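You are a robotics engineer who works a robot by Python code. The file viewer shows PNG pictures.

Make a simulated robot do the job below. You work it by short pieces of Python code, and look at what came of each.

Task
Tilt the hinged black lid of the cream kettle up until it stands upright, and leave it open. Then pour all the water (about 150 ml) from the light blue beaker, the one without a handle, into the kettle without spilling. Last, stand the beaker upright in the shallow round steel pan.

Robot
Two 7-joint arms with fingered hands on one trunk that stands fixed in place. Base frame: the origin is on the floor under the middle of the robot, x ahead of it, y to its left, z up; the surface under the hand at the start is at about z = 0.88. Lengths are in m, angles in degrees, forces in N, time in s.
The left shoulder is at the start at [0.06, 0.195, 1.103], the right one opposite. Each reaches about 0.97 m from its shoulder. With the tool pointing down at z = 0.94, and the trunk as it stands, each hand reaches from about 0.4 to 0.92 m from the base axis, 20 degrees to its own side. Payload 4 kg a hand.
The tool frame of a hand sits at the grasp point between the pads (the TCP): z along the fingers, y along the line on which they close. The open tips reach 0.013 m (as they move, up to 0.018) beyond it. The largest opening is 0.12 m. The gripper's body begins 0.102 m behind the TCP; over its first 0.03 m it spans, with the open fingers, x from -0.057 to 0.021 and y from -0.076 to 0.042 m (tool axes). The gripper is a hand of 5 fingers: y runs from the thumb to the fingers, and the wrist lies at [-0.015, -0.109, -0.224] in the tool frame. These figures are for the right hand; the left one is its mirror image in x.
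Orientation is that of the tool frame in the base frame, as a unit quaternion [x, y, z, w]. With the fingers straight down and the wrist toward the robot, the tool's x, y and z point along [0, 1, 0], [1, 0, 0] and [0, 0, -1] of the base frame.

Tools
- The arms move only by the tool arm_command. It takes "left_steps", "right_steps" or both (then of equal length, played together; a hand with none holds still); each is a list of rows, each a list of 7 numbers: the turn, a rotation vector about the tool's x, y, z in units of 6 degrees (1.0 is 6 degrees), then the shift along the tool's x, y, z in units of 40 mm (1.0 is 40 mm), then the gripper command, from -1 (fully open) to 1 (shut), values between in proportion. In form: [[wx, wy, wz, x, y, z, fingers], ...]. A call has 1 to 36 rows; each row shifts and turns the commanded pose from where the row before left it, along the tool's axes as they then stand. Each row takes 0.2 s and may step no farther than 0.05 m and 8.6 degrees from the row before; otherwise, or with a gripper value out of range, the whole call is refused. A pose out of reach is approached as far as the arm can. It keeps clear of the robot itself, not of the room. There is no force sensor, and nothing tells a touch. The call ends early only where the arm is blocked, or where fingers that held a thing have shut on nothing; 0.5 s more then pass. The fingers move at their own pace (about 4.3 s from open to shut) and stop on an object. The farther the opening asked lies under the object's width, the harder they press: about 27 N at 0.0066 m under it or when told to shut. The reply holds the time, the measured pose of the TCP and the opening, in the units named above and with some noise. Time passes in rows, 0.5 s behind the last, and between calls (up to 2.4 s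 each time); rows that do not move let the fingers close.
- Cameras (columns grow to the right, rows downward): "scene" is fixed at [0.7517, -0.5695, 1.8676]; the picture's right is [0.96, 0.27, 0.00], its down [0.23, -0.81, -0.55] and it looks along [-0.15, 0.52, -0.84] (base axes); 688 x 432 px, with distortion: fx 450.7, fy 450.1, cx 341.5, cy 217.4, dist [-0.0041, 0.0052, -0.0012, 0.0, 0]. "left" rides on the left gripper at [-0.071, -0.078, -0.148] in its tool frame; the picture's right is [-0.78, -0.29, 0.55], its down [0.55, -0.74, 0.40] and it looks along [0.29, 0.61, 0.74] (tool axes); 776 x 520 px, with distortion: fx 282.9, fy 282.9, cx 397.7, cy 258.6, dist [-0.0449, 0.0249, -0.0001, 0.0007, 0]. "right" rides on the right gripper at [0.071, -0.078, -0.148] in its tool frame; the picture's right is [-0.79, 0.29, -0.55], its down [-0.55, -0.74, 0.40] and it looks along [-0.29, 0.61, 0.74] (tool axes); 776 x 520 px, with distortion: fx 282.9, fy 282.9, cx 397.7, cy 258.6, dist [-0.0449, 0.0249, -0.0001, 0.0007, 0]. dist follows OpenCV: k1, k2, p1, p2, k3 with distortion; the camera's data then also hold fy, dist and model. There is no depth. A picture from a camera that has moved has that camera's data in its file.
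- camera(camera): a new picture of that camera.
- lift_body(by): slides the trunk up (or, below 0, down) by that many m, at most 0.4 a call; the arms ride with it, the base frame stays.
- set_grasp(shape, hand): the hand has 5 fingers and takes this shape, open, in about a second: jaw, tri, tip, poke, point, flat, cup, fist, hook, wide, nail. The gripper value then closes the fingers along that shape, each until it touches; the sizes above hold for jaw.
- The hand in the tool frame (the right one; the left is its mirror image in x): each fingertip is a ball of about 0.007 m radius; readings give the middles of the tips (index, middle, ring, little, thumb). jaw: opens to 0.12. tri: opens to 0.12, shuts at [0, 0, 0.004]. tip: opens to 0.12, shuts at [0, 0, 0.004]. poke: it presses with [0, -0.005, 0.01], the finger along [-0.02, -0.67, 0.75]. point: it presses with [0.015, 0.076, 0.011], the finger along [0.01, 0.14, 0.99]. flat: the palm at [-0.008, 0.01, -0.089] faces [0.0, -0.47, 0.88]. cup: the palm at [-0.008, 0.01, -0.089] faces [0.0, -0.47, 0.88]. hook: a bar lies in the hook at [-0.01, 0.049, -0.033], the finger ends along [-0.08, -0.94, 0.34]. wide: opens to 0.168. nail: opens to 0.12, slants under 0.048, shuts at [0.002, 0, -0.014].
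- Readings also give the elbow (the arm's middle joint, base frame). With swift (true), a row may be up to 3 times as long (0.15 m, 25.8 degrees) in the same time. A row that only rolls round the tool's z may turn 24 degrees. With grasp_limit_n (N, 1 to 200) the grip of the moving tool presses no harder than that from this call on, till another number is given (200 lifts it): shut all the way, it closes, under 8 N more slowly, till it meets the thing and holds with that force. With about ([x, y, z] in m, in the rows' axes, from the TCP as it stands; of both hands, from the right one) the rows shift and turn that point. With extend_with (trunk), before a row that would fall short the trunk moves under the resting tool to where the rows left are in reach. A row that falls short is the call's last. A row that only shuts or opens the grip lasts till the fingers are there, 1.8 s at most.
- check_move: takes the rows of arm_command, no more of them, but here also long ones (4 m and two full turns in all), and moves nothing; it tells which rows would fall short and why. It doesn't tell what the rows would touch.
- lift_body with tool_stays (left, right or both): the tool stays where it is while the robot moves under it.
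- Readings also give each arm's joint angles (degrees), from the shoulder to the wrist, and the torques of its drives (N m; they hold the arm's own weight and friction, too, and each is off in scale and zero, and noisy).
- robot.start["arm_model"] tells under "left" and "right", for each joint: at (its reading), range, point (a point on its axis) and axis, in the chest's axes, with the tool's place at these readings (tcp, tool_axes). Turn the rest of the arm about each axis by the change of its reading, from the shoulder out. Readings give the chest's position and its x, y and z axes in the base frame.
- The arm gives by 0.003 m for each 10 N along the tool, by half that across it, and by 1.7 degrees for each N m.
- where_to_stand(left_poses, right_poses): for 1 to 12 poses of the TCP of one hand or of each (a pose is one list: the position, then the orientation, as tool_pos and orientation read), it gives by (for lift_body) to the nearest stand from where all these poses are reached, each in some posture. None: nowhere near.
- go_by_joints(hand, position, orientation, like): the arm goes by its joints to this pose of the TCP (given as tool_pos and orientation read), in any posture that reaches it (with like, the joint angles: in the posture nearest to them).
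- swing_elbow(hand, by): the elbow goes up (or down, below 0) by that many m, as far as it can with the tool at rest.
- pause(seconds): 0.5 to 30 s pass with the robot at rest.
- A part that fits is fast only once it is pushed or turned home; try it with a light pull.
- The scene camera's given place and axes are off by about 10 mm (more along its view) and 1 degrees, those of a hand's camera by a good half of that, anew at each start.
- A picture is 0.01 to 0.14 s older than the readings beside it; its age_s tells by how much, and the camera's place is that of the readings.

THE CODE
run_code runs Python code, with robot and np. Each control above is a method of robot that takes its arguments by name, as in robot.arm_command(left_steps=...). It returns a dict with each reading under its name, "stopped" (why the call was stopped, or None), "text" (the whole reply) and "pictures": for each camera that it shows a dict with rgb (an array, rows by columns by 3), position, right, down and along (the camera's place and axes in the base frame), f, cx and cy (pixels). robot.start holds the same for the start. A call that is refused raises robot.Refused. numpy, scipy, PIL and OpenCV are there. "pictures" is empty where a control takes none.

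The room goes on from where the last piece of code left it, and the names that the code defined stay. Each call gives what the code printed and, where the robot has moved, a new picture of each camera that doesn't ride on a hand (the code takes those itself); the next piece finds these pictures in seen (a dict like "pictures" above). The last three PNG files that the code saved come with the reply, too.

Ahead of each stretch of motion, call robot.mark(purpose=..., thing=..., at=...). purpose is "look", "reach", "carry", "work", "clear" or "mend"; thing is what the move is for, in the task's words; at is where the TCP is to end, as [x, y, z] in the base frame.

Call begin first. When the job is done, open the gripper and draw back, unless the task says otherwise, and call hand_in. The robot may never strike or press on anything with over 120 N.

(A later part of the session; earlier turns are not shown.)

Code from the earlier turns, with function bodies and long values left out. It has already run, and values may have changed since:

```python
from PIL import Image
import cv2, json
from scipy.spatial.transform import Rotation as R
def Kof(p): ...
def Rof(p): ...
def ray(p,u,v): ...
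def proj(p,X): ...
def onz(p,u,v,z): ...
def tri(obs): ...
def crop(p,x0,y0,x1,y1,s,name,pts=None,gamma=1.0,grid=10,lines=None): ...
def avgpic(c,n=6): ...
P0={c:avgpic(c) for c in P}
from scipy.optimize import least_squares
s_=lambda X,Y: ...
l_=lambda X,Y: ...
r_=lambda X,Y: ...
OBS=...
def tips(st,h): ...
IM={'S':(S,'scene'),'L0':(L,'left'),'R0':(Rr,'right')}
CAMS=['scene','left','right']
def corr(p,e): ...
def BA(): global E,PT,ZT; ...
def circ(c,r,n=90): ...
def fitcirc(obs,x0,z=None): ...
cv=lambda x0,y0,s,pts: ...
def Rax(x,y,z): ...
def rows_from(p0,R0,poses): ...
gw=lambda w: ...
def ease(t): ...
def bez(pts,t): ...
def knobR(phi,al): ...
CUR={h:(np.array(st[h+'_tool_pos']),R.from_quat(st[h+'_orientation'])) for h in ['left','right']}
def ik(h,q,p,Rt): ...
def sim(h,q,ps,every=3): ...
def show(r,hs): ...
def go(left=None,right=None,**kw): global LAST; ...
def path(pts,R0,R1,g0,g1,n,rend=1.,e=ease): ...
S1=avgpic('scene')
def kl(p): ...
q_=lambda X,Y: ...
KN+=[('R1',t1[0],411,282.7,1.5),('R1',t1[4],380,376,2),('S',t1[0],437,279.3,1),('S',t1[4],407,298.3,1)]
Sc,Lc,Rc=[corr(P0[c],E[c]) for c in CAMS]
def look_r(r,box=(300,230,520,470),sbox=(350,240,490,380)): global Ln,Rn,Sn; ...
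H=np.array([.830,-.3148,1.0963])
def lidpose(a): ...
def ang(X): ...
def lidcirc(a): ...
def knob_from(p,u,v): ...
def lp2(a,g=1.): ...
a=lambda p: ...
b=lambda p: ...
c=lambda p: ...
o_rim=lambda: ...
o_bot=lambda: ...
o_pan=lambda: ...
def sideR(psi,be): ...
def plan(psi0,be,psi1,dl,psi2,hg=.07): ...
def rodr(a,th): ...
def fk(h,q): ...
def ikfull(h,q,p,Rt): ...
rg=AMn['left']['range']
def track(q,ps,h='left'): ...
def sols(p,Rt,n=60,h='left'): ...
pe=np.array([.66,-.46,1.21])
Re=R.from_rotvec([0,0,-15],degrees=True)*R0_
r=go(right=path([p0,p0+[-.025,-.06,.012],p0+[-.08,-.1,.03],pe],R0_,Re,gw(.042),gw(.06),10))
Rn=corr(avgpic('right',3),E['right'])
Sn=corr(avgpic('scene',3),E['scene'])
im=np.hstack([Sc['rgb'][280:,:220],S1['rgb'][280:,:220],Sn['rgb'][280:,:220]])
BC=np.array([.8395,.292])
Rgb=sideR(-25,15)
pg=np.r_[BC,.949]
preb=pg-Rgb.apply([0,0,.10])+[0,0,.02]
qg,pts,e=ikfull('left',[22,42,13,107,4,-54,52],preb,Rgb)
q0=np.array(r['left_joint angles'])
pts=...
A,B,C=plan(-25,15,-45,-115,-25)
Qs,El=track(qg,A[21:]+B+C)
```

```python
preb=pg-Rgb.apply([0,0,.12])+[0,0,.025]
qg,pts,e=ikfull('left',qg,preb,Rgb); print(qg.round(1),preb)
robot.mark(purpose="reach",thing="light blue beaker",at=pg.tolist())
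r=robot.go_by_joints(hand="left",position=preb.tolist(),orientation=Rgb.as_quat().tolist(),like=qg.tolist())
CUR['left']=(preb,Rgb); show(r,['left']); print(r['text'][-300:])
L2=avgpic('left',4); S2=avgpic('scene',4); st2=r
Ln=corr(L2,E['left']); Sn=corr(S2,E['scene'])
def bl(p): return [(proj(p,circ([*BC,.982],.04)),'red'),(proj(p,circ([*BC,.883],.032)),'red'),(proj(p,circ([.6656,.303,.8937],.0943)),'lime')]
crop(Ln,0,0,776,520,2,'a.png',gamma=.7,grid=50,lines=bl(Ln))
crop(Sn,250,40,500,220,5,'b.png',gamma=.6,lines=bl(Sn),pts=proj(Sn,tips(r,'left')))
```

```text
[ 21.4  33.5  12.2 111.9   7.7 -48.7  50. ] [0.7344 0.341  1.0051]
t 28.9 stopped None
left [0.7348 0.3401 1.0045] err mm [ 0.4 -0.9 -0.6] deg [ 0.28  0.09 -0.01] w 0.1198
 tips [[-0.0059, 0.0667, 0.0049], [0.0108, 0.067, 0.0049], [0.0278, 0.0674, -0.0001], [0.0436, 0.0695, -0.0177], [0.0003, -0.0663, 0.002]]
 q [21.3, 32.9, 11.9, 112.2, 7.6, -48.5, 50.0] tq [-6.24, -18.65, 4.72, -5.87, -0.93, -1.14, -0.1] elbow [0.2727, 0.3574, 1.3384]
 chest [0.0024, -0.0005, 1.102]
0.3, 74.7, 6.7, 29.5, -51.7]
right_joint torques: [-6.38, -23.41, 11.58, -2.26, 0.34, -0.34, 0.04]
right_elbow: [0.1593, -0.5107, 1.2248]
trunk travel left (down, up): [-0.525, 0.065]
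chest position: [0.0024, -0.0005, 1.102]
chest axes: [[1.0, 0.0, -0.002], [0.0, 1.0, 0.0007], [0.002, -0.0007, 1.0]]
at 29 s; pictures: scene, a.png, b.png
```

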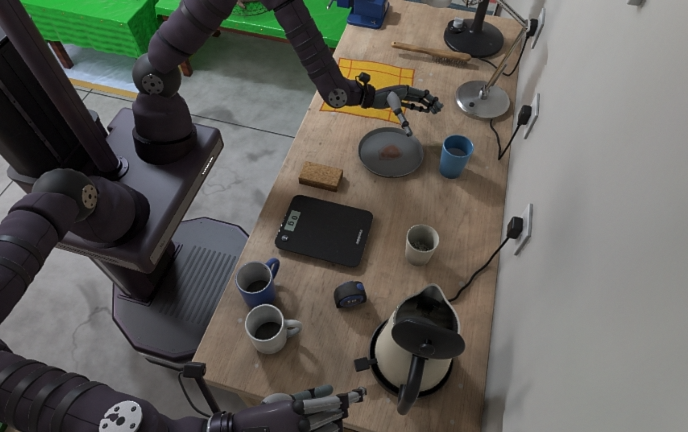

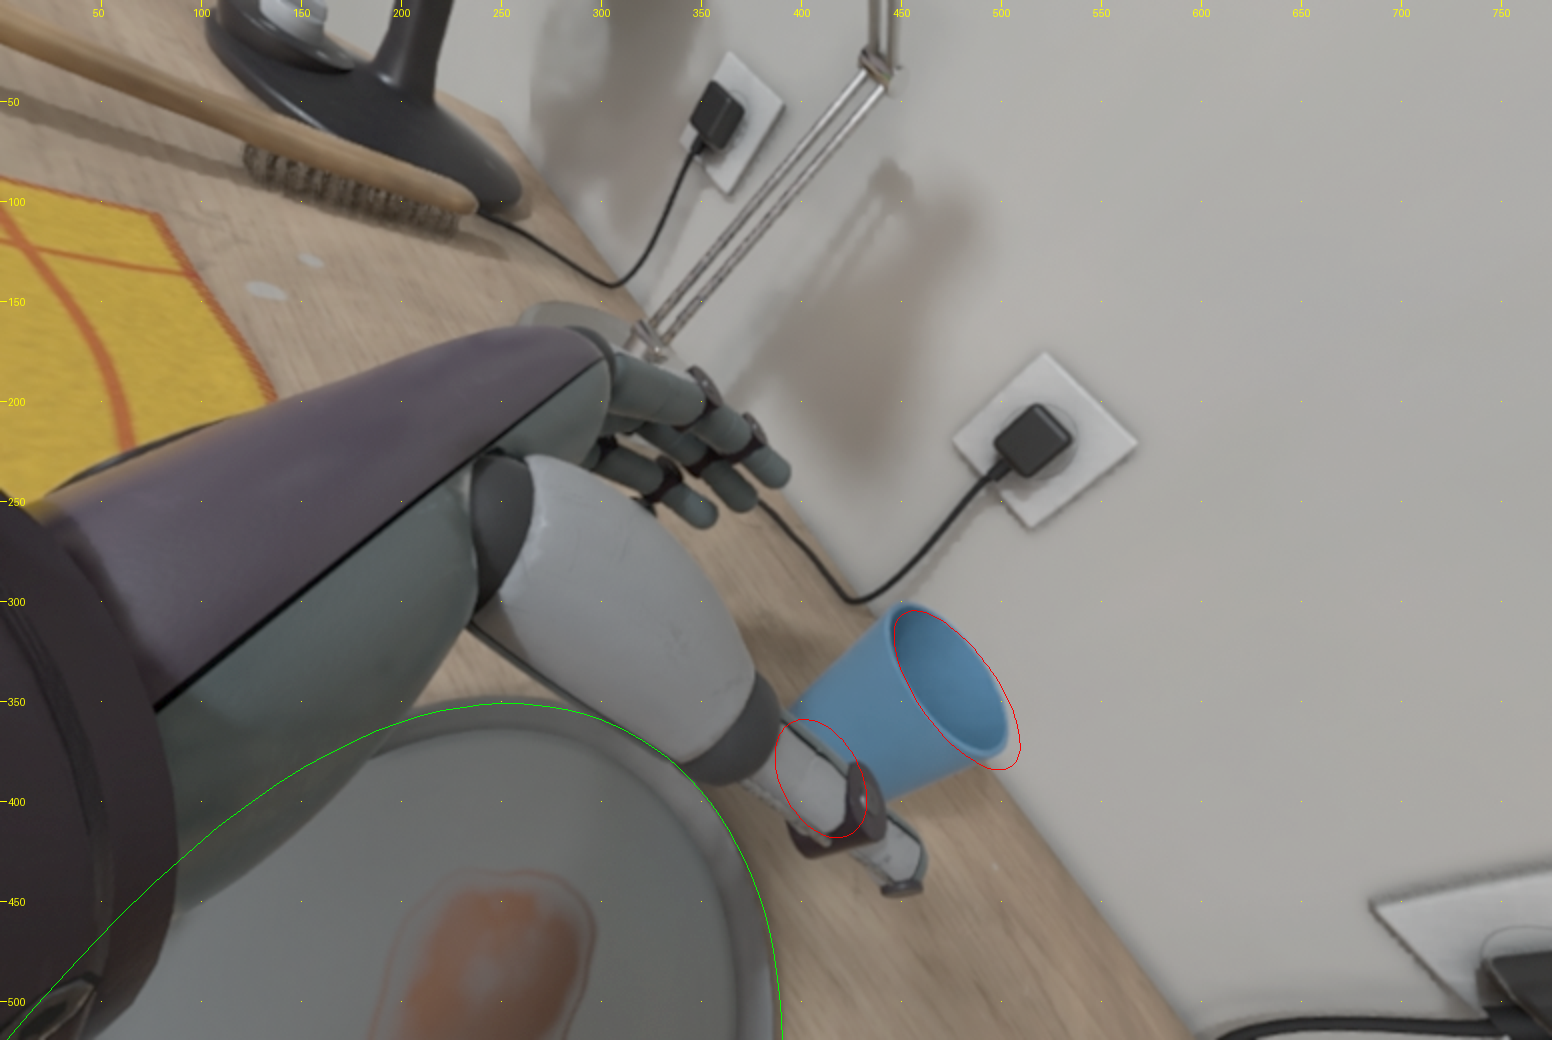

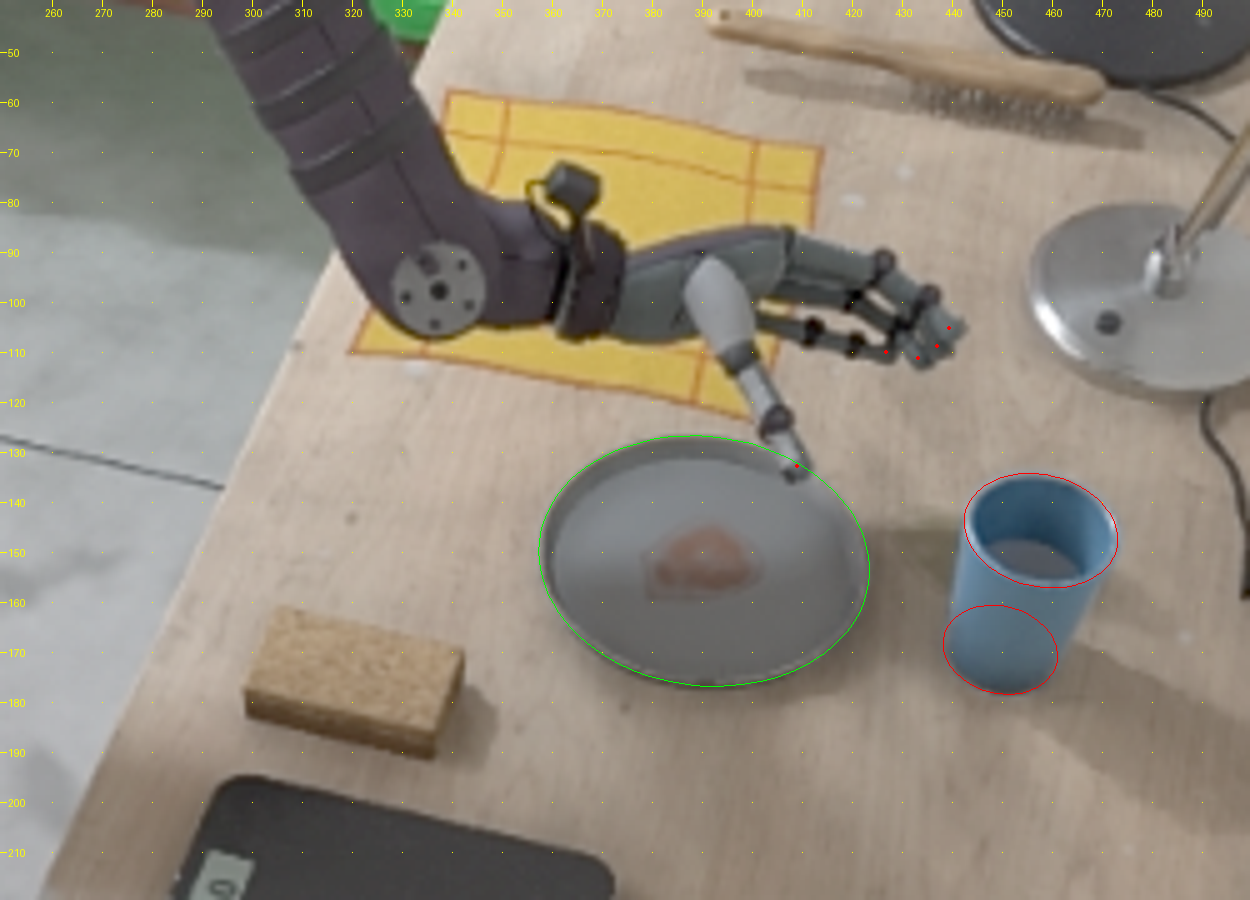

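```python
IM['L2']=(L2,'left'); m_=lambda X,Y:('L2',X/2-.5,Y/2-.5)
OBS['t_e1']=[('S',420,79.7),('L0',310,390),m_(265,290)]
OBS['t_e2']=[('S',430.5,73.7),('L0',300,385.3),m_(310,260)]
OBS['cloth']=[('S',414.3,68.8),('L0',299.7,407),m_(160,213)]
OBS['t_e3']=[('S',486.5,167),m_(995,867)]
OBS['stain']=[('S',*cv(345,115,9,[(412,325)])[0]),('L0',*cv(345,235,7,[(460,757)])[0]),('R0',*cv(0,10,6,[(272,607)])[0]),m_(487,975)]
t2=tips(st2,'left'); KN+=[('S',t2[0],440,104.7,1),('S',t2[4],409,133,1)]
BA(); print(PT['stain'],PT['knob'])
Sc,Lc,Rc=[corr(P0[k],E[k]) for k in CAMS]; Ln=corr(L2,E['left'])
rimL=(Ln,cv(0,0,2,[(886,630),(905,602),(950,620),(990,672),(1010,735),(990,760),(940,735),(900,680)]))
brim=fitcirc(o_rim()[:2]+[rimL],[.86,.3,1,.04]); bbot=fitcirc(o_bot(),[.86,.3,.88,.03],ZT+.002); pan=fitcirc(o_pan(),[.7,.3,.9,.09]); print(brim,bbot,pan,sep='\n')
crop(Ln,370,280,530,440,6,'a.png',gamma=.7,lines=[(proj(Ln,circ(brim[0][:3],brim[0][3])),'red'),(proj(Ln,circ(bbot[0][:3],bbot[0][3])),'red')])
A,B,C=plan(-25,15,-45,-115,-25)
print(robot.check_move(left_steps=rows_from(*CUR['left'],A[-1:]+B+C[:4]+C[5::2]))['text'])
```

```text
c1 L0 [1.7 1. ]
t_e2 L0 [-0.9  1.3]
t_e3 S [-10.7  40.4]
stain S [1.4 0.4]
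known S [0.4 0.2]
known S [-0.  -0.3]
known S [-0.7  0.5]
known L0 [-1.  -0.3]
known L0 [0.2 0. ]
known L0 [-0.8  0.1]
known L0 [-2.7 -5. ]
known R0 [0.8 0.1]
known R0 [-1.5  1.6]
known R0 [-1.4  2. ]
known R0 [-0.6  0.9]
known R0 [ 4.2 -0.7]
known R1 [-1.4  0.3]
known R1 [0.1 0.7]
known S [-0.4  0.2]
known S [ 0.1 -0.2]
known S [0.2 0.5]
known S [ 0.7 -0.1]
scene [5.  0.5 3.6] [ 0.13  0.39 -0.28]
left [-1.9  6.2 -0.1] [-0.08  0.06  0.08]
right [-5.8  1.4  8.6] [-0.06  0.24  0.01]
ZT 0.8838786078544149 124.04209442234067
[0.6654 0.3142 0.8817] [ 0.8298 -0.2401  1.1187]
(array([0.8386, 0.2939, 0.9817, 0.0405]), np.float64(0.0051034318196513315))
(array([0.8358, 0.2901, 0.8859, 0.0323]), np.float64(0.0016849083242572935))
(array([0.6626, 0.3017, 0.8955, 0.094 ]), np.float64(0.0018685610634676386))
every row is in reach
left fingertips at the last pose, as now bent (base frame): [[0.697, 0.361, 0.963], [0.693, 0.363, 0.946], [0.685, 0.368, 0.931], [0.667, 0.378, 0.921], [0.637, 0.242, 0.958]]
at 29 s; pictures: scene, a.png
```

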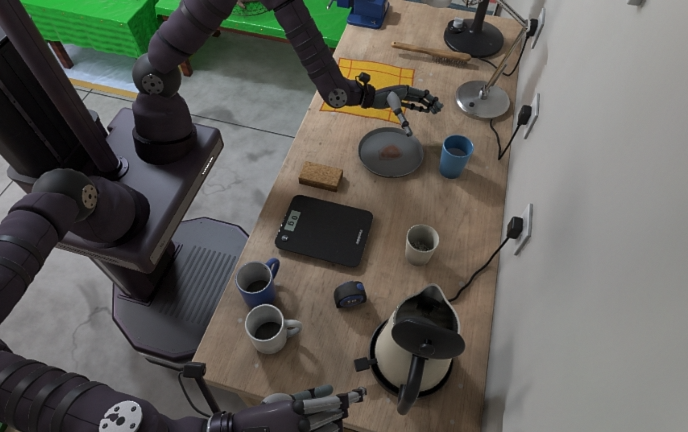

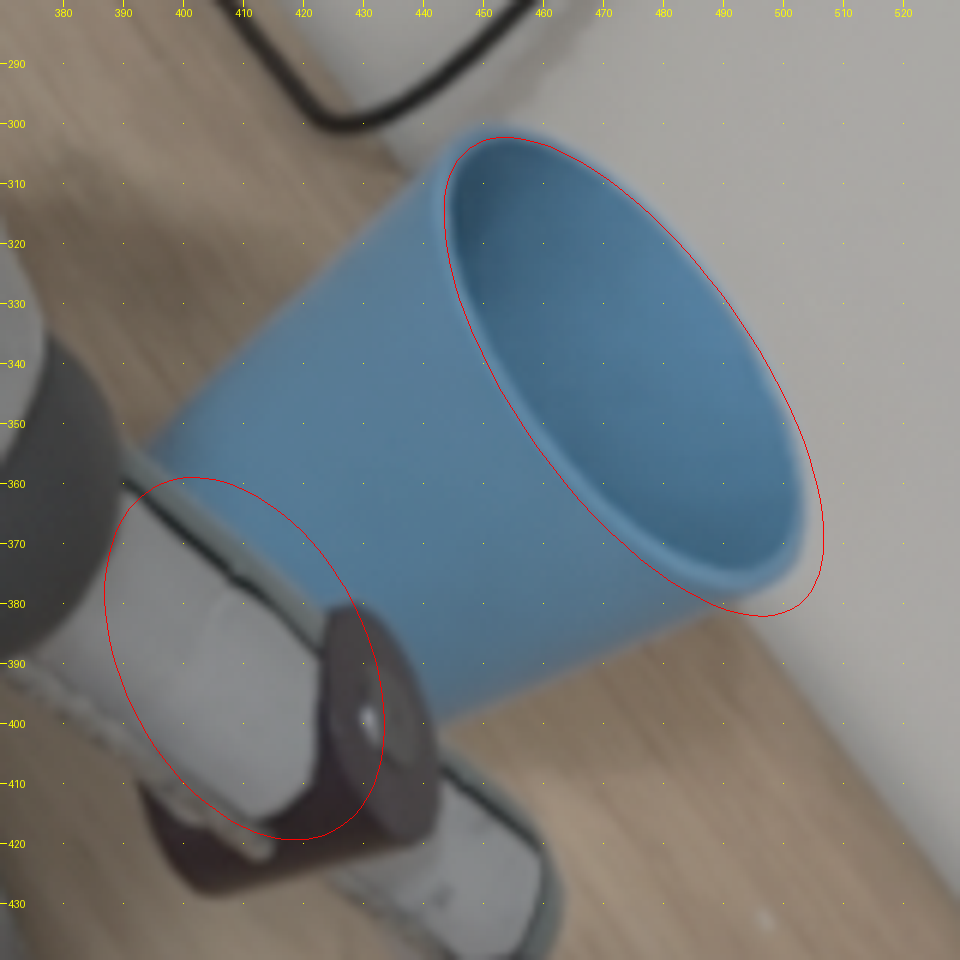

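```python
del OBS['t_e3']; BA(); print(PT['stain'],PT['knob'])
Sc,Lc,Rc=[corr(P0[k],E[k]) for k in CAMS]; Ln=corr(L2,E['left'])
def pixres(obs,X):
    out=[]
    for p,pts in obs:
        C_=proj(p,X).astype(np.float32)
        out+=[cv2.pointPolygonTest(C_,(float(u),float(v)),True) for u,v in pts]
    return np.array(out)
def fitpix(obs,x0):
    so=least_squares(lambda x:pixres(obs,circ(x[:3],x[3],180)),x0,diff_step=3e-4,x_scale=.01); return so.x,np.abs(so.fun).max()
rimL=(Ln,cv(370,280,6,[(434,200),(450,145),(500,126),(600,160),(720,270),(795,420),(806,520),(750,594),(660,565),(540,455),(455,310)]))
brim=fitpix(o_rim()[:2]+[rimL],[.84,.294,.98,.04]); bbot=fitcirc(o_bot(),[.86,.3,.88,.03],ZT+.002); pan=fitpix(o_pan(),[.665,.303,.893,.094]); print(brim,bbot,pan,sep='\n')
crop(Ln,370,280,530,440,6,'a.png',gamma=.7,lines=[(proj(Ln,circ(brim[0][:3],brim[0][3])),'red'),(proj(Ln,circ([*brim[0][:2],ZT],.031)),'red')])
```

```text
c1 L0 [1.7 0.9]
t_e1 L0 [-0.7  1.3]
t_e2 L0 [-0.9  1.4]
known S [0.6 0.2]
known S [ 0.1 -0.1]
known S [-0.3  0.4]
known L0 [-0.9 -0.4]
known L0 [0.3 0. ]
known L0 [-0.7  0. ]
known L0 [-2.6 -5. ]
known R0 [0.8 0.2]
known R0 [-1.4  1.6]
known R0 [-1.3  2. ]
known R0 [-0.5  1. ]
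known R0 [ 4.2 -0.3]
known R1 [-1.3  0.4]
known R1 [0.1 1. ]
known S [-0.5  0.2]
known S [ 0.  -0.2]
known S [0.1 0.6]
known S [0.6 0. ]
scene [3.7 0.1 2.8] [ 0.1   0.48 -0.33]
left [-1.9  6.2 -0.1] [-0.08  0.04  0.09]
right [-5.8  1.3  8.8] [-0.06  0.23  0.01]
ZT 0.8830777648638755 40.22155945998547
[0.6653 0.3142 0.8817] [ 0.83   -0.24    1.1185]
(array([0.8402, 0.2962, 0.9809, 0.0406]), np.float64(2.2156806001374667))
(array([0.8363, 0.2908, 0.8851, 0.0322]), np.float64(0.0015140321026397667))
(array([0.6632, 0.3024, 0.8945, 0.0941]), np.float64(0.623419675013566))
at 29 s; pictures: a.png
```

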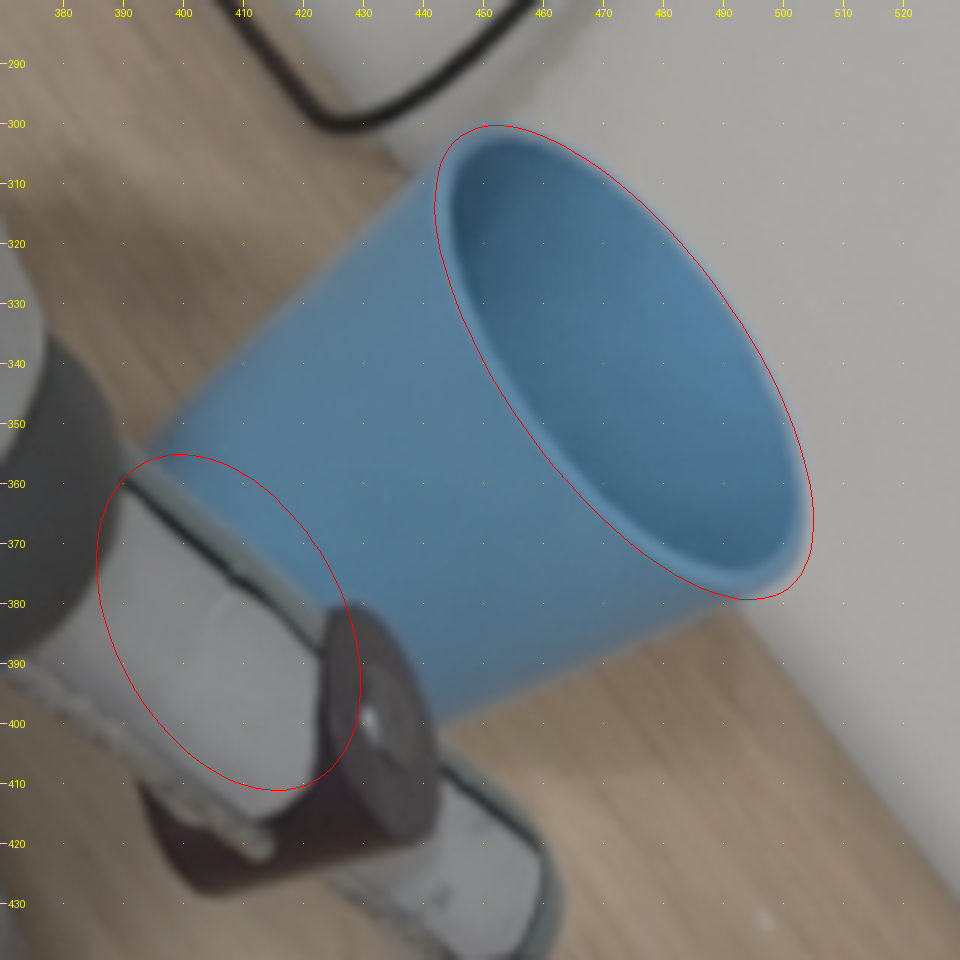

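```python
BC=np.array([.840,.2955]); fw=np.array([np.cos(np.radians(-25)),np.sin(np.radians(-25)),0]); pg=np.r_[BC,.949]+fw*.002
robot.mark(purpose="reach",thing="light blue beaker",at=pg.tolist())
ps=path([preb,pg-Rgb.apply([0,0,.05]),pg],Rgb,Rgb,-1,-1,8)
ps=[(p,Rt,g) for (p,Rt,_),g in zip(ps,[gw(w) for w in [.12,.12,.12,.116,.112,.107,.102,.098]])]
r=go(left=ps,grasp_limit_n=25)
def look_l(r,rim=None,box=(300,180,600,470),sbox=(300,70,520,220)):
    global Ln,Sn,Rn
    Ln=corr(avgpic('left',3),E['left']); Sn=corr(avgpic('scene',3),E['scene'])
    f=lambda p:[] if rim is None else [(proj(p,X),'red') for X in rim]
    crop(Ln,*box,4,'a.png',gamma=.65,pts=proj(Ln,tips(r,'left')),grid=20,lines=f(Ln))
    crop(Sn,*sbox,6,'b.png',gamma=.65,pts=proj(Sn,tips(r,'left')),lines=f(Sn))
look_l(r,[circ([*BC,.981],.04),circ([*BC,.881],.032)])
```

```text
t 31.2 stopped None
left [0.8411 0.2953 0.9486] err mm [-0.7  0.6 -0.4] deg [ 0.28  0.09 -0.01] w 0.0982
 tips [[-0.0061, 0.056, 0.0047], [0.0106, 0.0564, 0.0047], [0.0273, 0.0565, 0.0001], [0.0438, 0.0601, -0.015], [-0.0003, -0.0563, 0.0037]]
 q [15.0, 51.5, 11.5, 88.1, 13.4, -44.3, 43.3] tq [-8.05, -21.2, 4.85, -6.65, -1.04, -1.06, -0.11] elbow [0.3523, 0.3271, 1.2579]
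 chest [0.0028, -0.0007, 1.102]
at 31 s; pictures: scene, a.png, b.png
```

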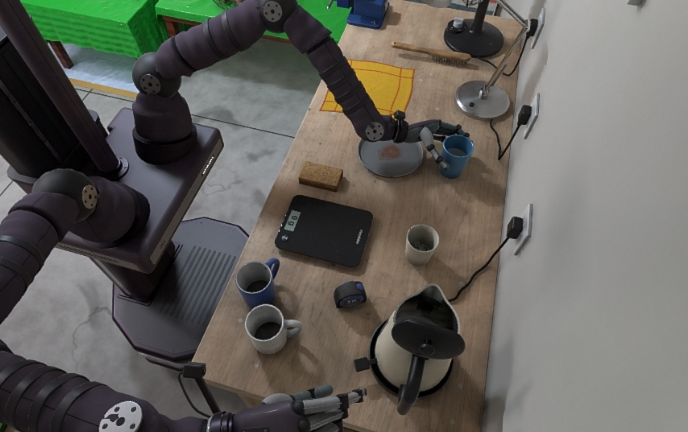

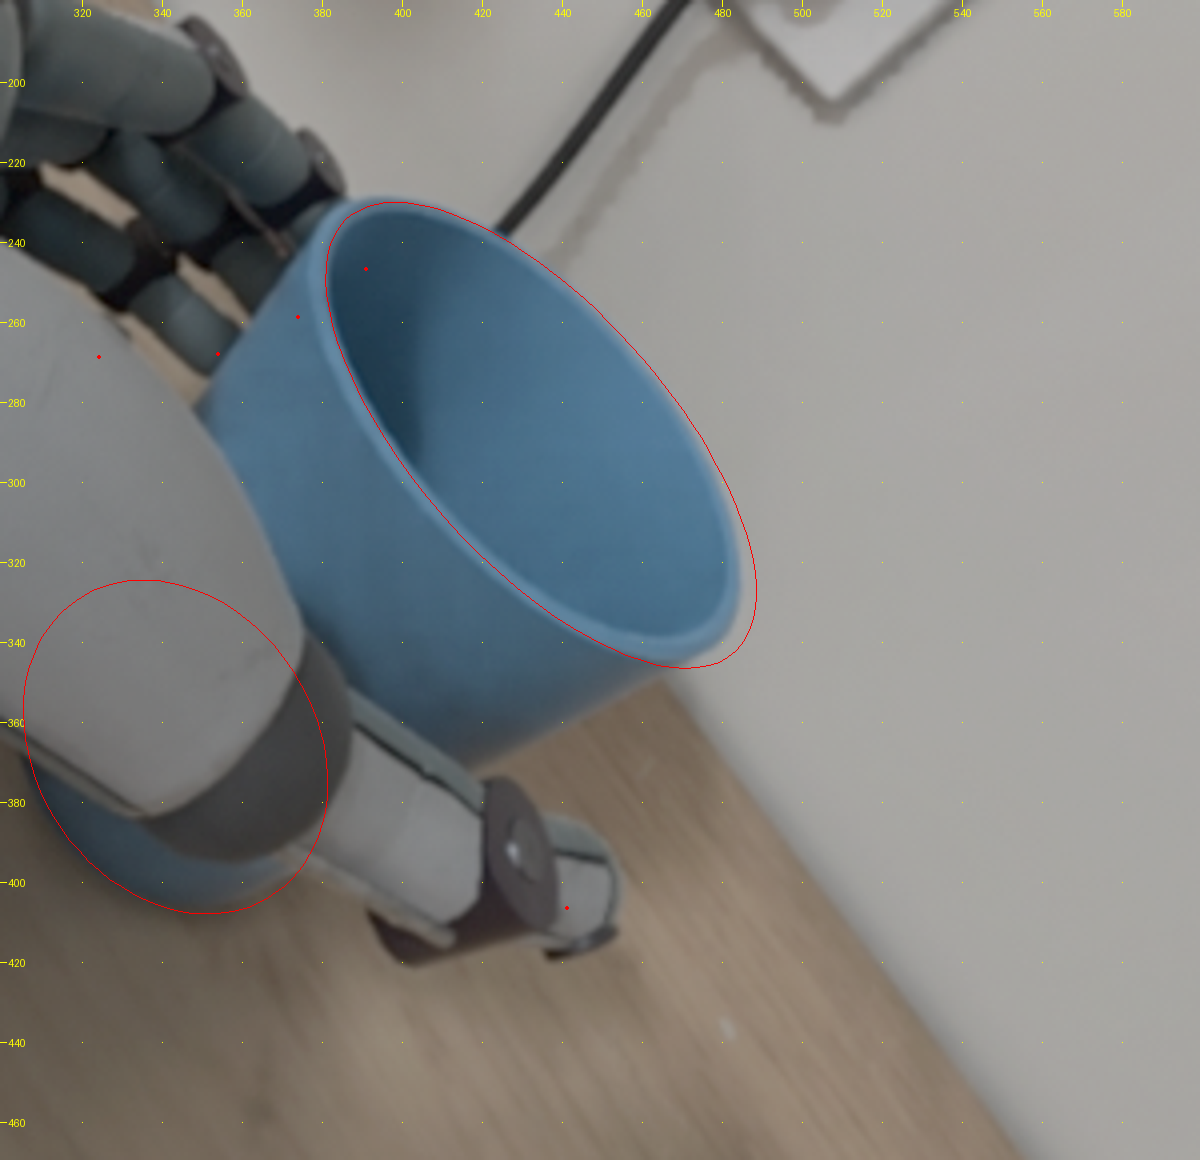

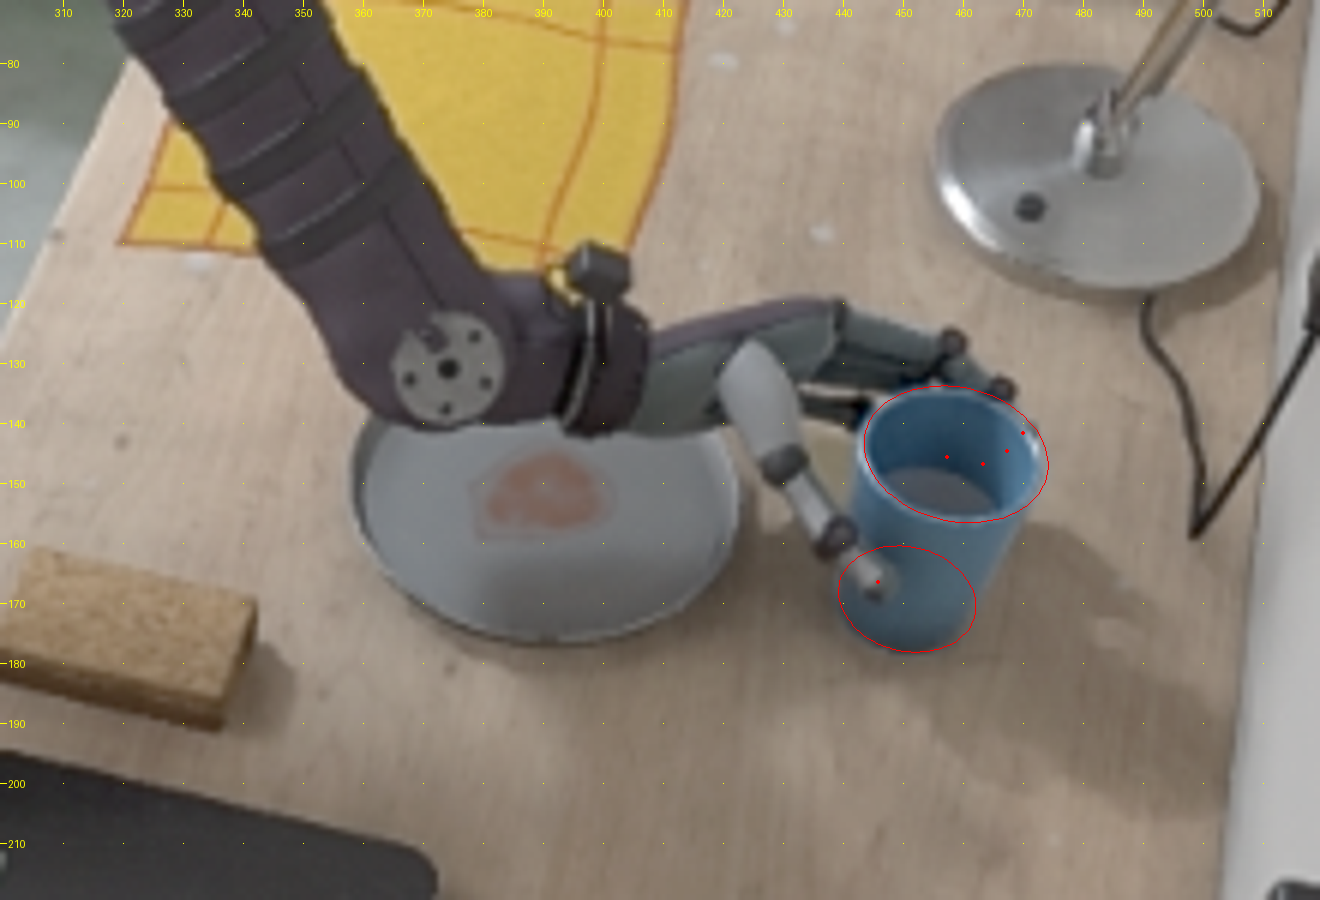

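```python
L3,st3=Ln,r
rimL3=lambda p:(p,cv(300,180,4,[(308,285),(330,215),(390,197),(500,230),(620,330),(710,470),(742,585),(725,645),(670,662),(560,625),(440,530),(345,400)]))
brim=fitpix([rimL3(L3),rimL,o_rim()[0]],[.84,.294,.98,.04]); print(brim)
GB=gw(.065); pg2=pg-fw*.002
r=go(left=[(pg2,Rgb,GB),(pg2,Rgb,GB),(pg2,Rgb,GB)],grasp_limit_n=25)
look_l(r,[circ(brim[0][:3],brim[0][3]),circ([*brim[0][:2],.881],.032)]); L4,st4=Ln,r
```

```text
(array([0.8385, 0.2971, 0.981 , 0.0403]), np.float64(2.979967012282146))
t 32.5 stopped None
left [0.8407 0.2956 0.9501] err mm [0.7 0.1 1.1] deg [ 0.35  0.08 -0.09] w 0.0672
 tips [[-0.0065, 0.0407, 0.0054], [0.0106, 0.0417, 0.0054], [0.0282, 0.04, 0.0], [0.042, 0.0398, -0.0149], [-0.0005, -0.0401, 0.0046]]
 q [15.1, 51.3, 11.5, 88.5, 13.2, -44.5, 43.4] tq [-7.69, -21.24, 4.94, -6.59, -1.15, -1.18, 0.03] elbow [0.3521, 0.3285, 1.2582]
 chest [0.0029, -0.0007, 1.102]
at 32 s; pictures: scene, a.png, b.png
```

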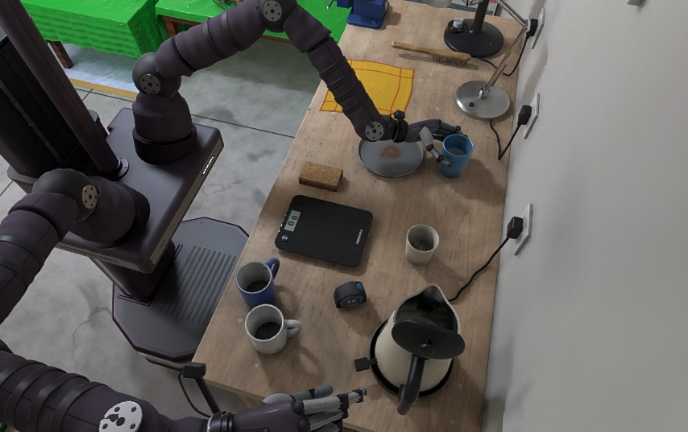

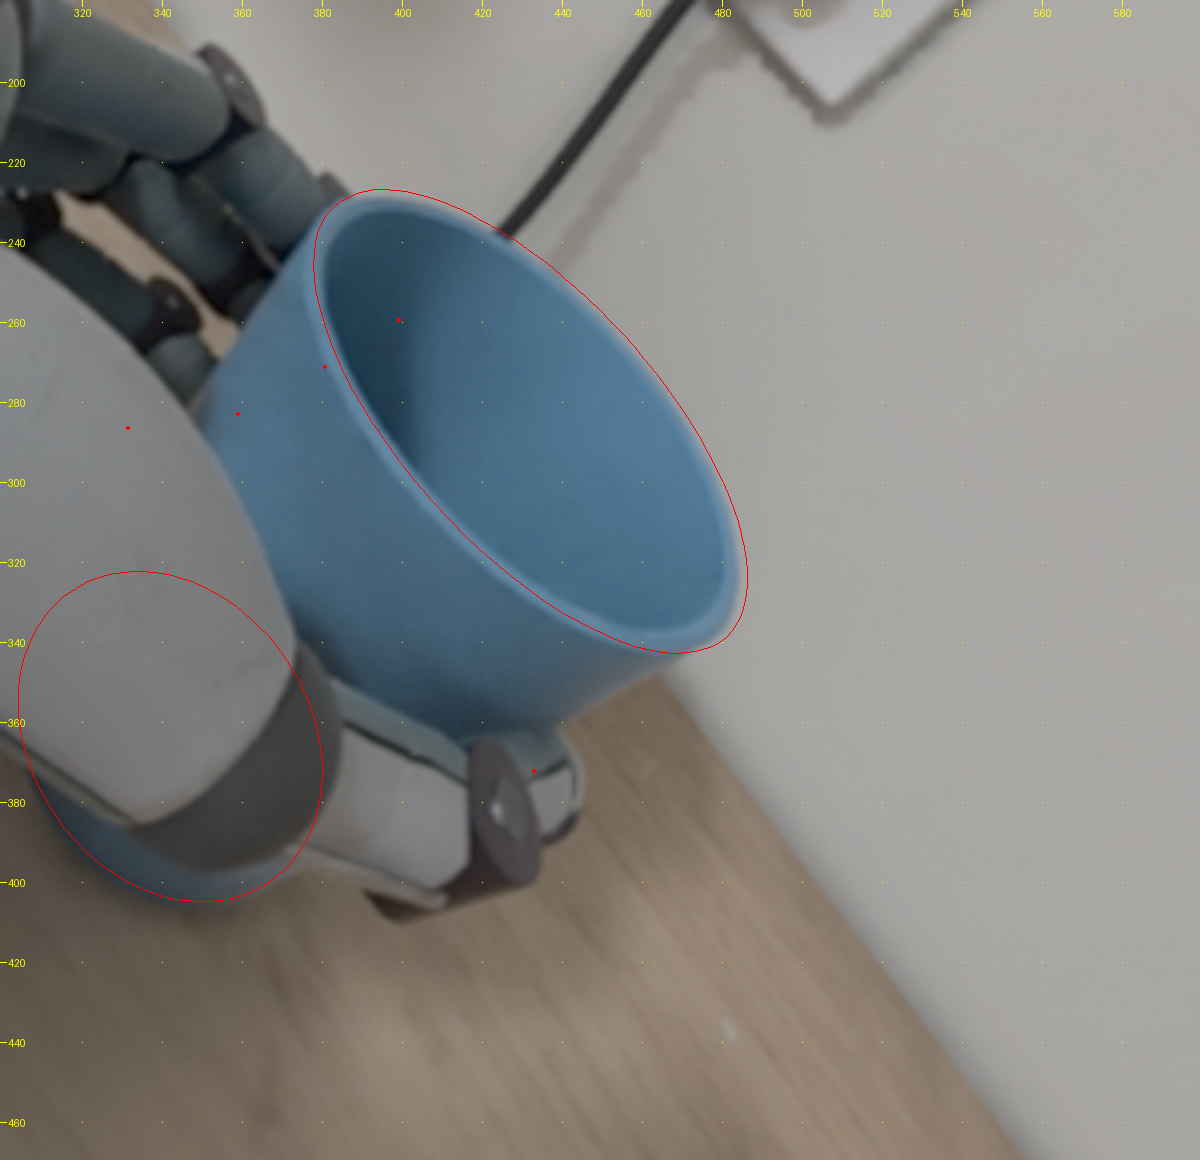

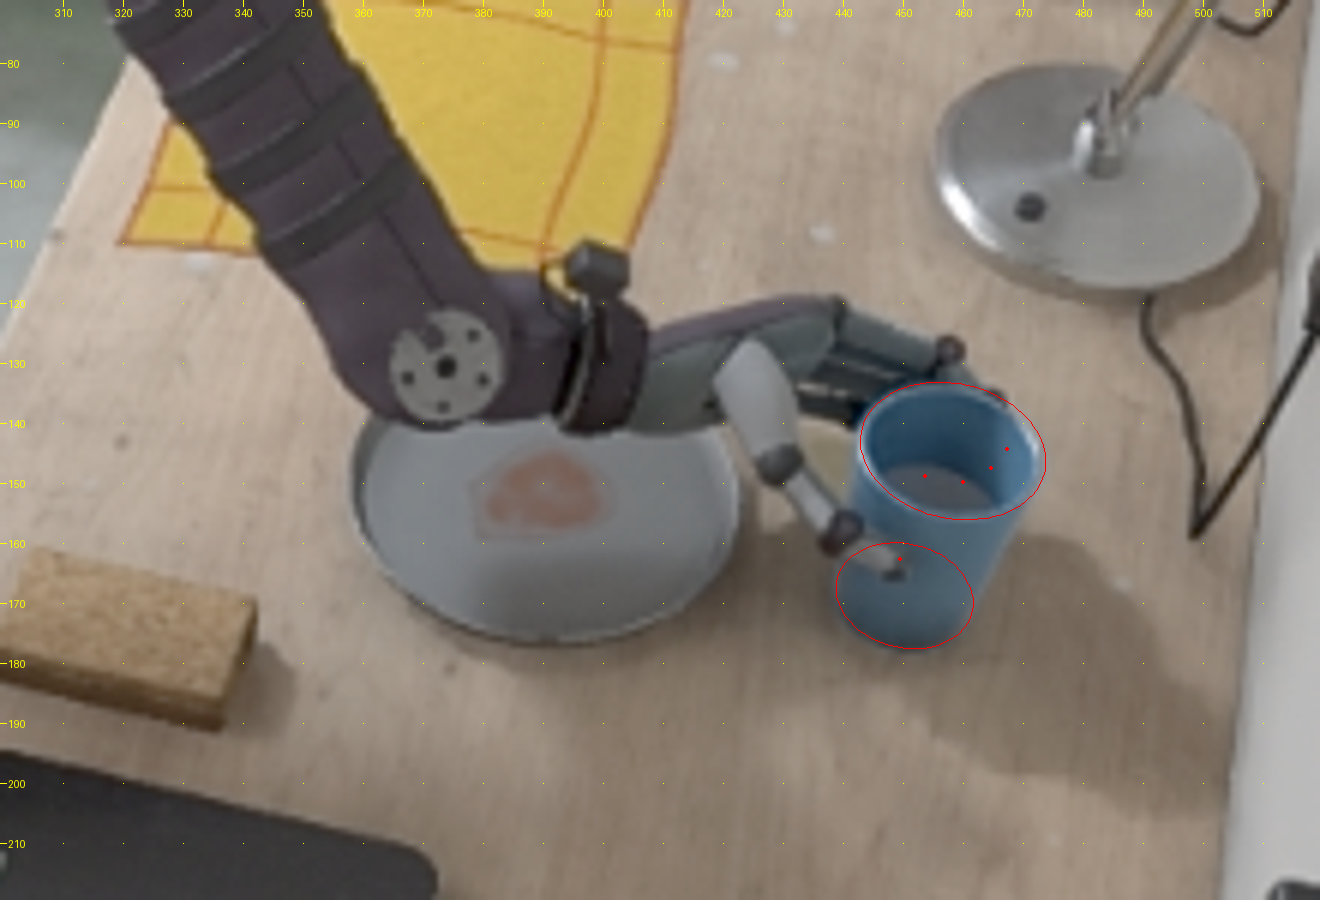

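```python
GB=gw(.060)
Rm=R.from_quat(r['left_orientation'])
rim_t=Rgb.inv().apply(-fw*.003+[0,0,.031]); up_t=Rgb.inv().apply([0,0,1.])
KC=np.array([.831,-.2527,1.094]); dl=np.radians(-115); dd=np.array([np.cos(dl),np.sin(dl),0]); Rp=sideR(-45,15); axp=np.cross([0,0,1],dd)
lip_t=rim_t+Rp.inv().apply(dd)*.04
from scipy.interpolate import PchipInterpolator as PI
fs=PI([0,15,35,50,90,120],[.13,.07,.030,.017,.017,.02]); fh=PI([0,15,35,50,60,75,90,120],[.105,.098,.075,.055,.045,.035,.030,.030])
def pourpose(t):
    Rt=R.from_rotvec(axp*t,degrees=True)*Rp; return (KC-dd*float(fs(t))+[0,0,float(fh(t))]-Rt.apply(lip_t),Rt,GB)
e1=np.array([0,1.,0]); e2=np.cross(up_t,e1)
def bring(h,rad,n=48): 
    t=np.linspace(0,2*np.pi,n)[:,None]; return rim_t-up_t*h+rad*(np.cos(t)*e1+np.sin(t)*e2)
BK=np.vstack([bring(h,.04-.08*h) for h in np.linspace(0,.1,21)])
HS=np.array([[0,-.041,.004,.008],[0,-.052,-.012,.012],[0,-.05,-.035,.012],[-.003,-.045,-.055,.016],[0,-.035,-.085,.024],[.01,.02,-.1,.04],[.015,-.04,-.15,.045],[.015,-.109,-.224,.08],[-.071,-.078,-.148,.028],[-.006,.041,.005,.008],[-.008,.058,-.012,.01],[-.012,.068,-.035,.012]])
KR=np.vstack([circ(KC,.06),np.linspace([.796,-.204,1.094],[.828,-.173,1.094],15),np.linspace([.866,-.204,1.094],[.836,-.173,1.094],15)])
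LD=np.vstack([H+R.from_rotvec([82,0,0],degrees=True).apply(circ([.83,-.253,1.094],rr)-H) for rr in (.06,.045,.03,.015)])
from scipy.spatial.distance import cdist
def clr(p,Rt):
    B_=p+Rt.apply(BK); Hh=p+Rt.apply(HS[:,:3])
    return np.array([cdist(B_,KR).min(),cdist(B_,LD).min(),(cdist(Hh,KR)-HS[:,3:]).min(),(cdist(Hh,LD)-HS[:,3:]).min(),1-max(B_[:,0].max(),(Hh[:,0]+HS[:,3]).max())])*1000
for t in [0,8,15,25,35,45,50,55,60,70,80,90,100,110,118]: print(t,pourpose(t)[0].round(3),clr(*pourpose(t)[:2]).round(0))
p35,R35,_=pourpose(35); N=26
carry=path([pg2,pg2+[0,0,.2],[.84,.12,1.2],p35+[.015,.12,.015],p35],Rgb,Rp,GB,GB,N,rend=.8)
carry=[(p,R.from_rotvec(axp*35*ease(np.clip((i+1-14)/(N-14),0,1)),degrees=True)*Rt,g) for i,(p,Rt,g) in enumerate(carry)]
for p,Rt,g in carry[::2]: print(p.round(3),clr(p,Rt).round(0))
rows=np.array(rows_from(*CUR['left'],carry)); print(np.linalg.norm(rows[:,:3],axis=1).max()*6,np.linalg.norm(rows[:,3:6],axis=1).max()*40)
sim('left',r['left_joint angles'],carry+[pourpose(t) for t in range(45,120,10)])
print(robot.check_move(left_steps=rows_from(*CUR['left'],carry+[pourpose(t) for t in range(48,120,10)]))['text'])
```

```text
0 [ 0.905 -0.101  1.168] [ 68. 162.  80. 159.  51.]
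8 [ 0.891 -0.13   1.171] [ 47. 127.  64. 131.  65.]
15 [ 0.882 -0.149  1.172] [ 35. 105.  58. 113.  75.]
25 [ 0.874 -0.168  1.17 ] [26. 84. 48. 97. 85.]
35 [ 0.867 -0.182  1.166] [20. 71. 38. 89. 87.]
45 [ 0.863 -0.192  1.161] [17. 63. 29. 84. 89.]
50 [ 0.861 -0.194  1.159] [17. 61. 25. 85. 88.]
55 [ 0.861 -0.195  1.158] [19. 61. 21. 86. 87.]
60 [ 0.86  -0.196  1.157] [20. 61. 17. 84. 87.]
70 [ 0.859 -0.2    1.158] [24. 58. 13. 81. 87.]
80 [ 0.857 -0.205  1.16 ] [28. 54. 12. 77. 88.]
90 [ 0.854 -0.21   1.163] [33. 48. 13. 60. 91.]
100 [ 0.851 -0.217  1.168] [40. 39. 18. 43. 94.]
110 [ 0.848 -0.223  1.171] [45. 30. 23. 27. 98.]
118 [ 0.846 -0.228  1.173] [ 47.  25.  26.  14. 102.]
[0.84  0.295 0.952] [444. 581. 437. 559. 123.]
[0.84  0.295 0.971] [439. 576. 431. 558. 123.]
[0.84  0.289 1.007] [427. 566. 418. 554. 123.]
[0.841 0.272 1.053] [407. 543. 397. 534. 122.]
[0.842 0.237 1.101] [373. 501. 362. 494. 120.]
[0.846 0.183 1.139] [323. 443. 313. 438. 116.]
[0.852 0.119 1.163] [261. 377. 257. 372. 110.]
[0.858 0.051 1.175] [195. 308. 198. 305. 101.]
[ 0.864 -0.015  1.178] [137. 241. 141. 242.  94.]
[ 0.869 -0.074  1.176] [ 88. 179.  91. 186.  89.]
[ 0.87  -0.124  1.173] [ 52. 129.  57. 140.  89.]
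[ 0.869 -0.16   1.169] [ 31.  93.  44. 108.  87.]
[ 0.868 -0.179  1.166] [21. 74. 38. 91. 87.]
4.347559936785481 34.871628068583675
0 [0.84  0.295 0.952] [ 15.  52.  12.  88.  13. -44.  43.] elbow [0.35 0.33 1.26] wrist [0.59 0.29 0.99] 0.0
3 [0.84  0.293 0.987] [ 14.  48.  12.  89.  14. -40.  43.] elbow [0.34 0.33 1.28] wrist [0.59 0.3  1.03] 0.0
6 [0.841 0.272 1.053] [ 11.  41.  11.  89.  18. -33.  40.] elbow [0.31 0.32 1.32] wrist [0.6  0.29 1.1 ] 0.0
9 [0.844 0.212 1.122] [  3.  36.   8.  87.  28. -26.  32.] elbow [0.3  0.29 1.35] wrist [0.6  0.25 1.16] 0.0
12 [0.852 0.119 1.163] [ -9.  37.   3.  80.  43. -22.  20.] elbow [0.3  0.25 1.36] wrist [0.61 0.17 1.21] 0.0
15 [0.861 0.017 1.177] [-19.  43.  -2.  72.  56. -21.   9.] elbow [0.31 0.19 1.35] wrist [0.62 0.08 1.22] 0.0
18 [ 0.869 -0.074  1.176] [-27.  51.  -4.  62.  61. -25.  -3.] elbow [0.33 0.14 1.33] wrist [ 0.63 -0.01  1.21] 0.0
21 [ 0.87  -0.143  1.171] [-33.  60.  -6.  54.  62. -31. -14.] elbow [0.33 0.08 1.3 ] wrist [ 0.63 -0.08  1.2 ] 0.0
24 [ 0.868 -0.179  1.166] [-36.  64.  -7.  49.  61. -34. -20.] elbow [0.33 0.06 1.28] wrist [ 0.63 -0.12  1.19] 0.0
27 [ 0.861 -0.195  1.158] [-41.  68. -13.  50.  51. -38. -24.] elbow [0.32 0.03 1.27] wrist [ 0.62 -0.14  1.16] 0.0
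30 [ 0.855 -0.207  1.161] [-46.  72. -22.  52.  39. -43. -33.] elbow [ 0.31 -0.    1.26] wrist [ 0.61 -0.15  1.14] 0.0
33 [ 0.847 -0.226  1.172] [-50.  76. -32.  54.  28. -45. -43.] elbow [ 0.3  -0.03  1.24] wrist [ 0.61 -0.15  1.13] 0.0
every row is in reach
left fingertips at the last pose, as now bent (base frame): [[0.855, -0.255, 1.203], [0.857, -0.242, 1.213], [0.854, -0.226, 1.221], [0.841, -0.214, 1.231], [0.845, -0.206, 1.139]]
at 32 s; pictures: scene
```

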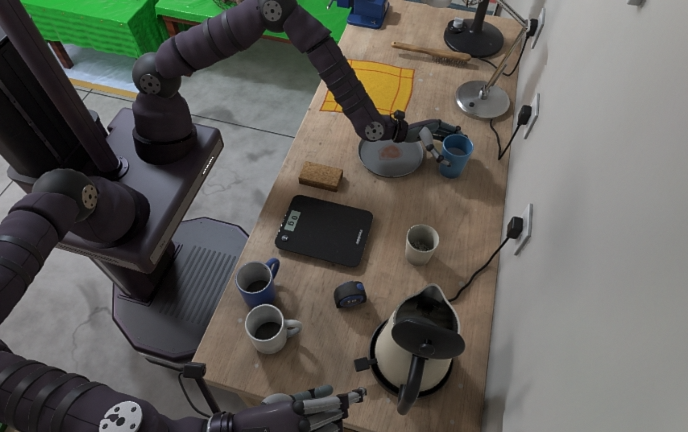

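```python
fs=PI([0,15,35,50,90,120],[.13,.07,.030,.017,.018,.026]); fh=PI([0,15,35,50,60,75,90,120],[.11,.102,.078,.058,.048,.040,.035,.030])
robot.mark(purpose="carry",thing="light blue beaker",at=pourpose(30)[0].tolist())
pl=pg2+[0,-.003,.06]
r=go(left=[(pg2,Rgb,GB),(pg2,Rgb,GB)]+path([pg2,pg2+[0,0,.03],pl],Rgb,Rgb,GB,GB,5))
def inhand(r):
    p=np.array(r['left_tool_pos']);Rm=R.from_quat(r['left_orientation']); return [p+Rm.apply(bring(0,.04)),p+Rm.apply(bring(.1,.032))]
look_l(r,inhand(r))
```

```text
t 34.6 stopped None
left [0.8397 0.2936 1.0088] err mm [-0.3  1.1 -0.2] deg [ 0.28  0.09 -0.01] w 0.0648
 tips [[-0.0065, 0.0407, 0.0054], [0.0106, 0.0417, 0.0054], [0.0282, 0.04, 0.0], [0.0429, 0.038, -0.0148], [-0.0005, -0.0401, 0.0046]]
 q [12.5, 44.6, 10.9, 89.5, 19.3, -39.8, 39.5] tq [-8.05, -22.65, 5.3, -7.55, -1.36, -1.37, 0.06] elbow [0.3262, 0.3226, 1.2971]
 chest [0.0029, -0.0006, 1.102]
at 35 s; pictures: scene, a.png, b.png
```

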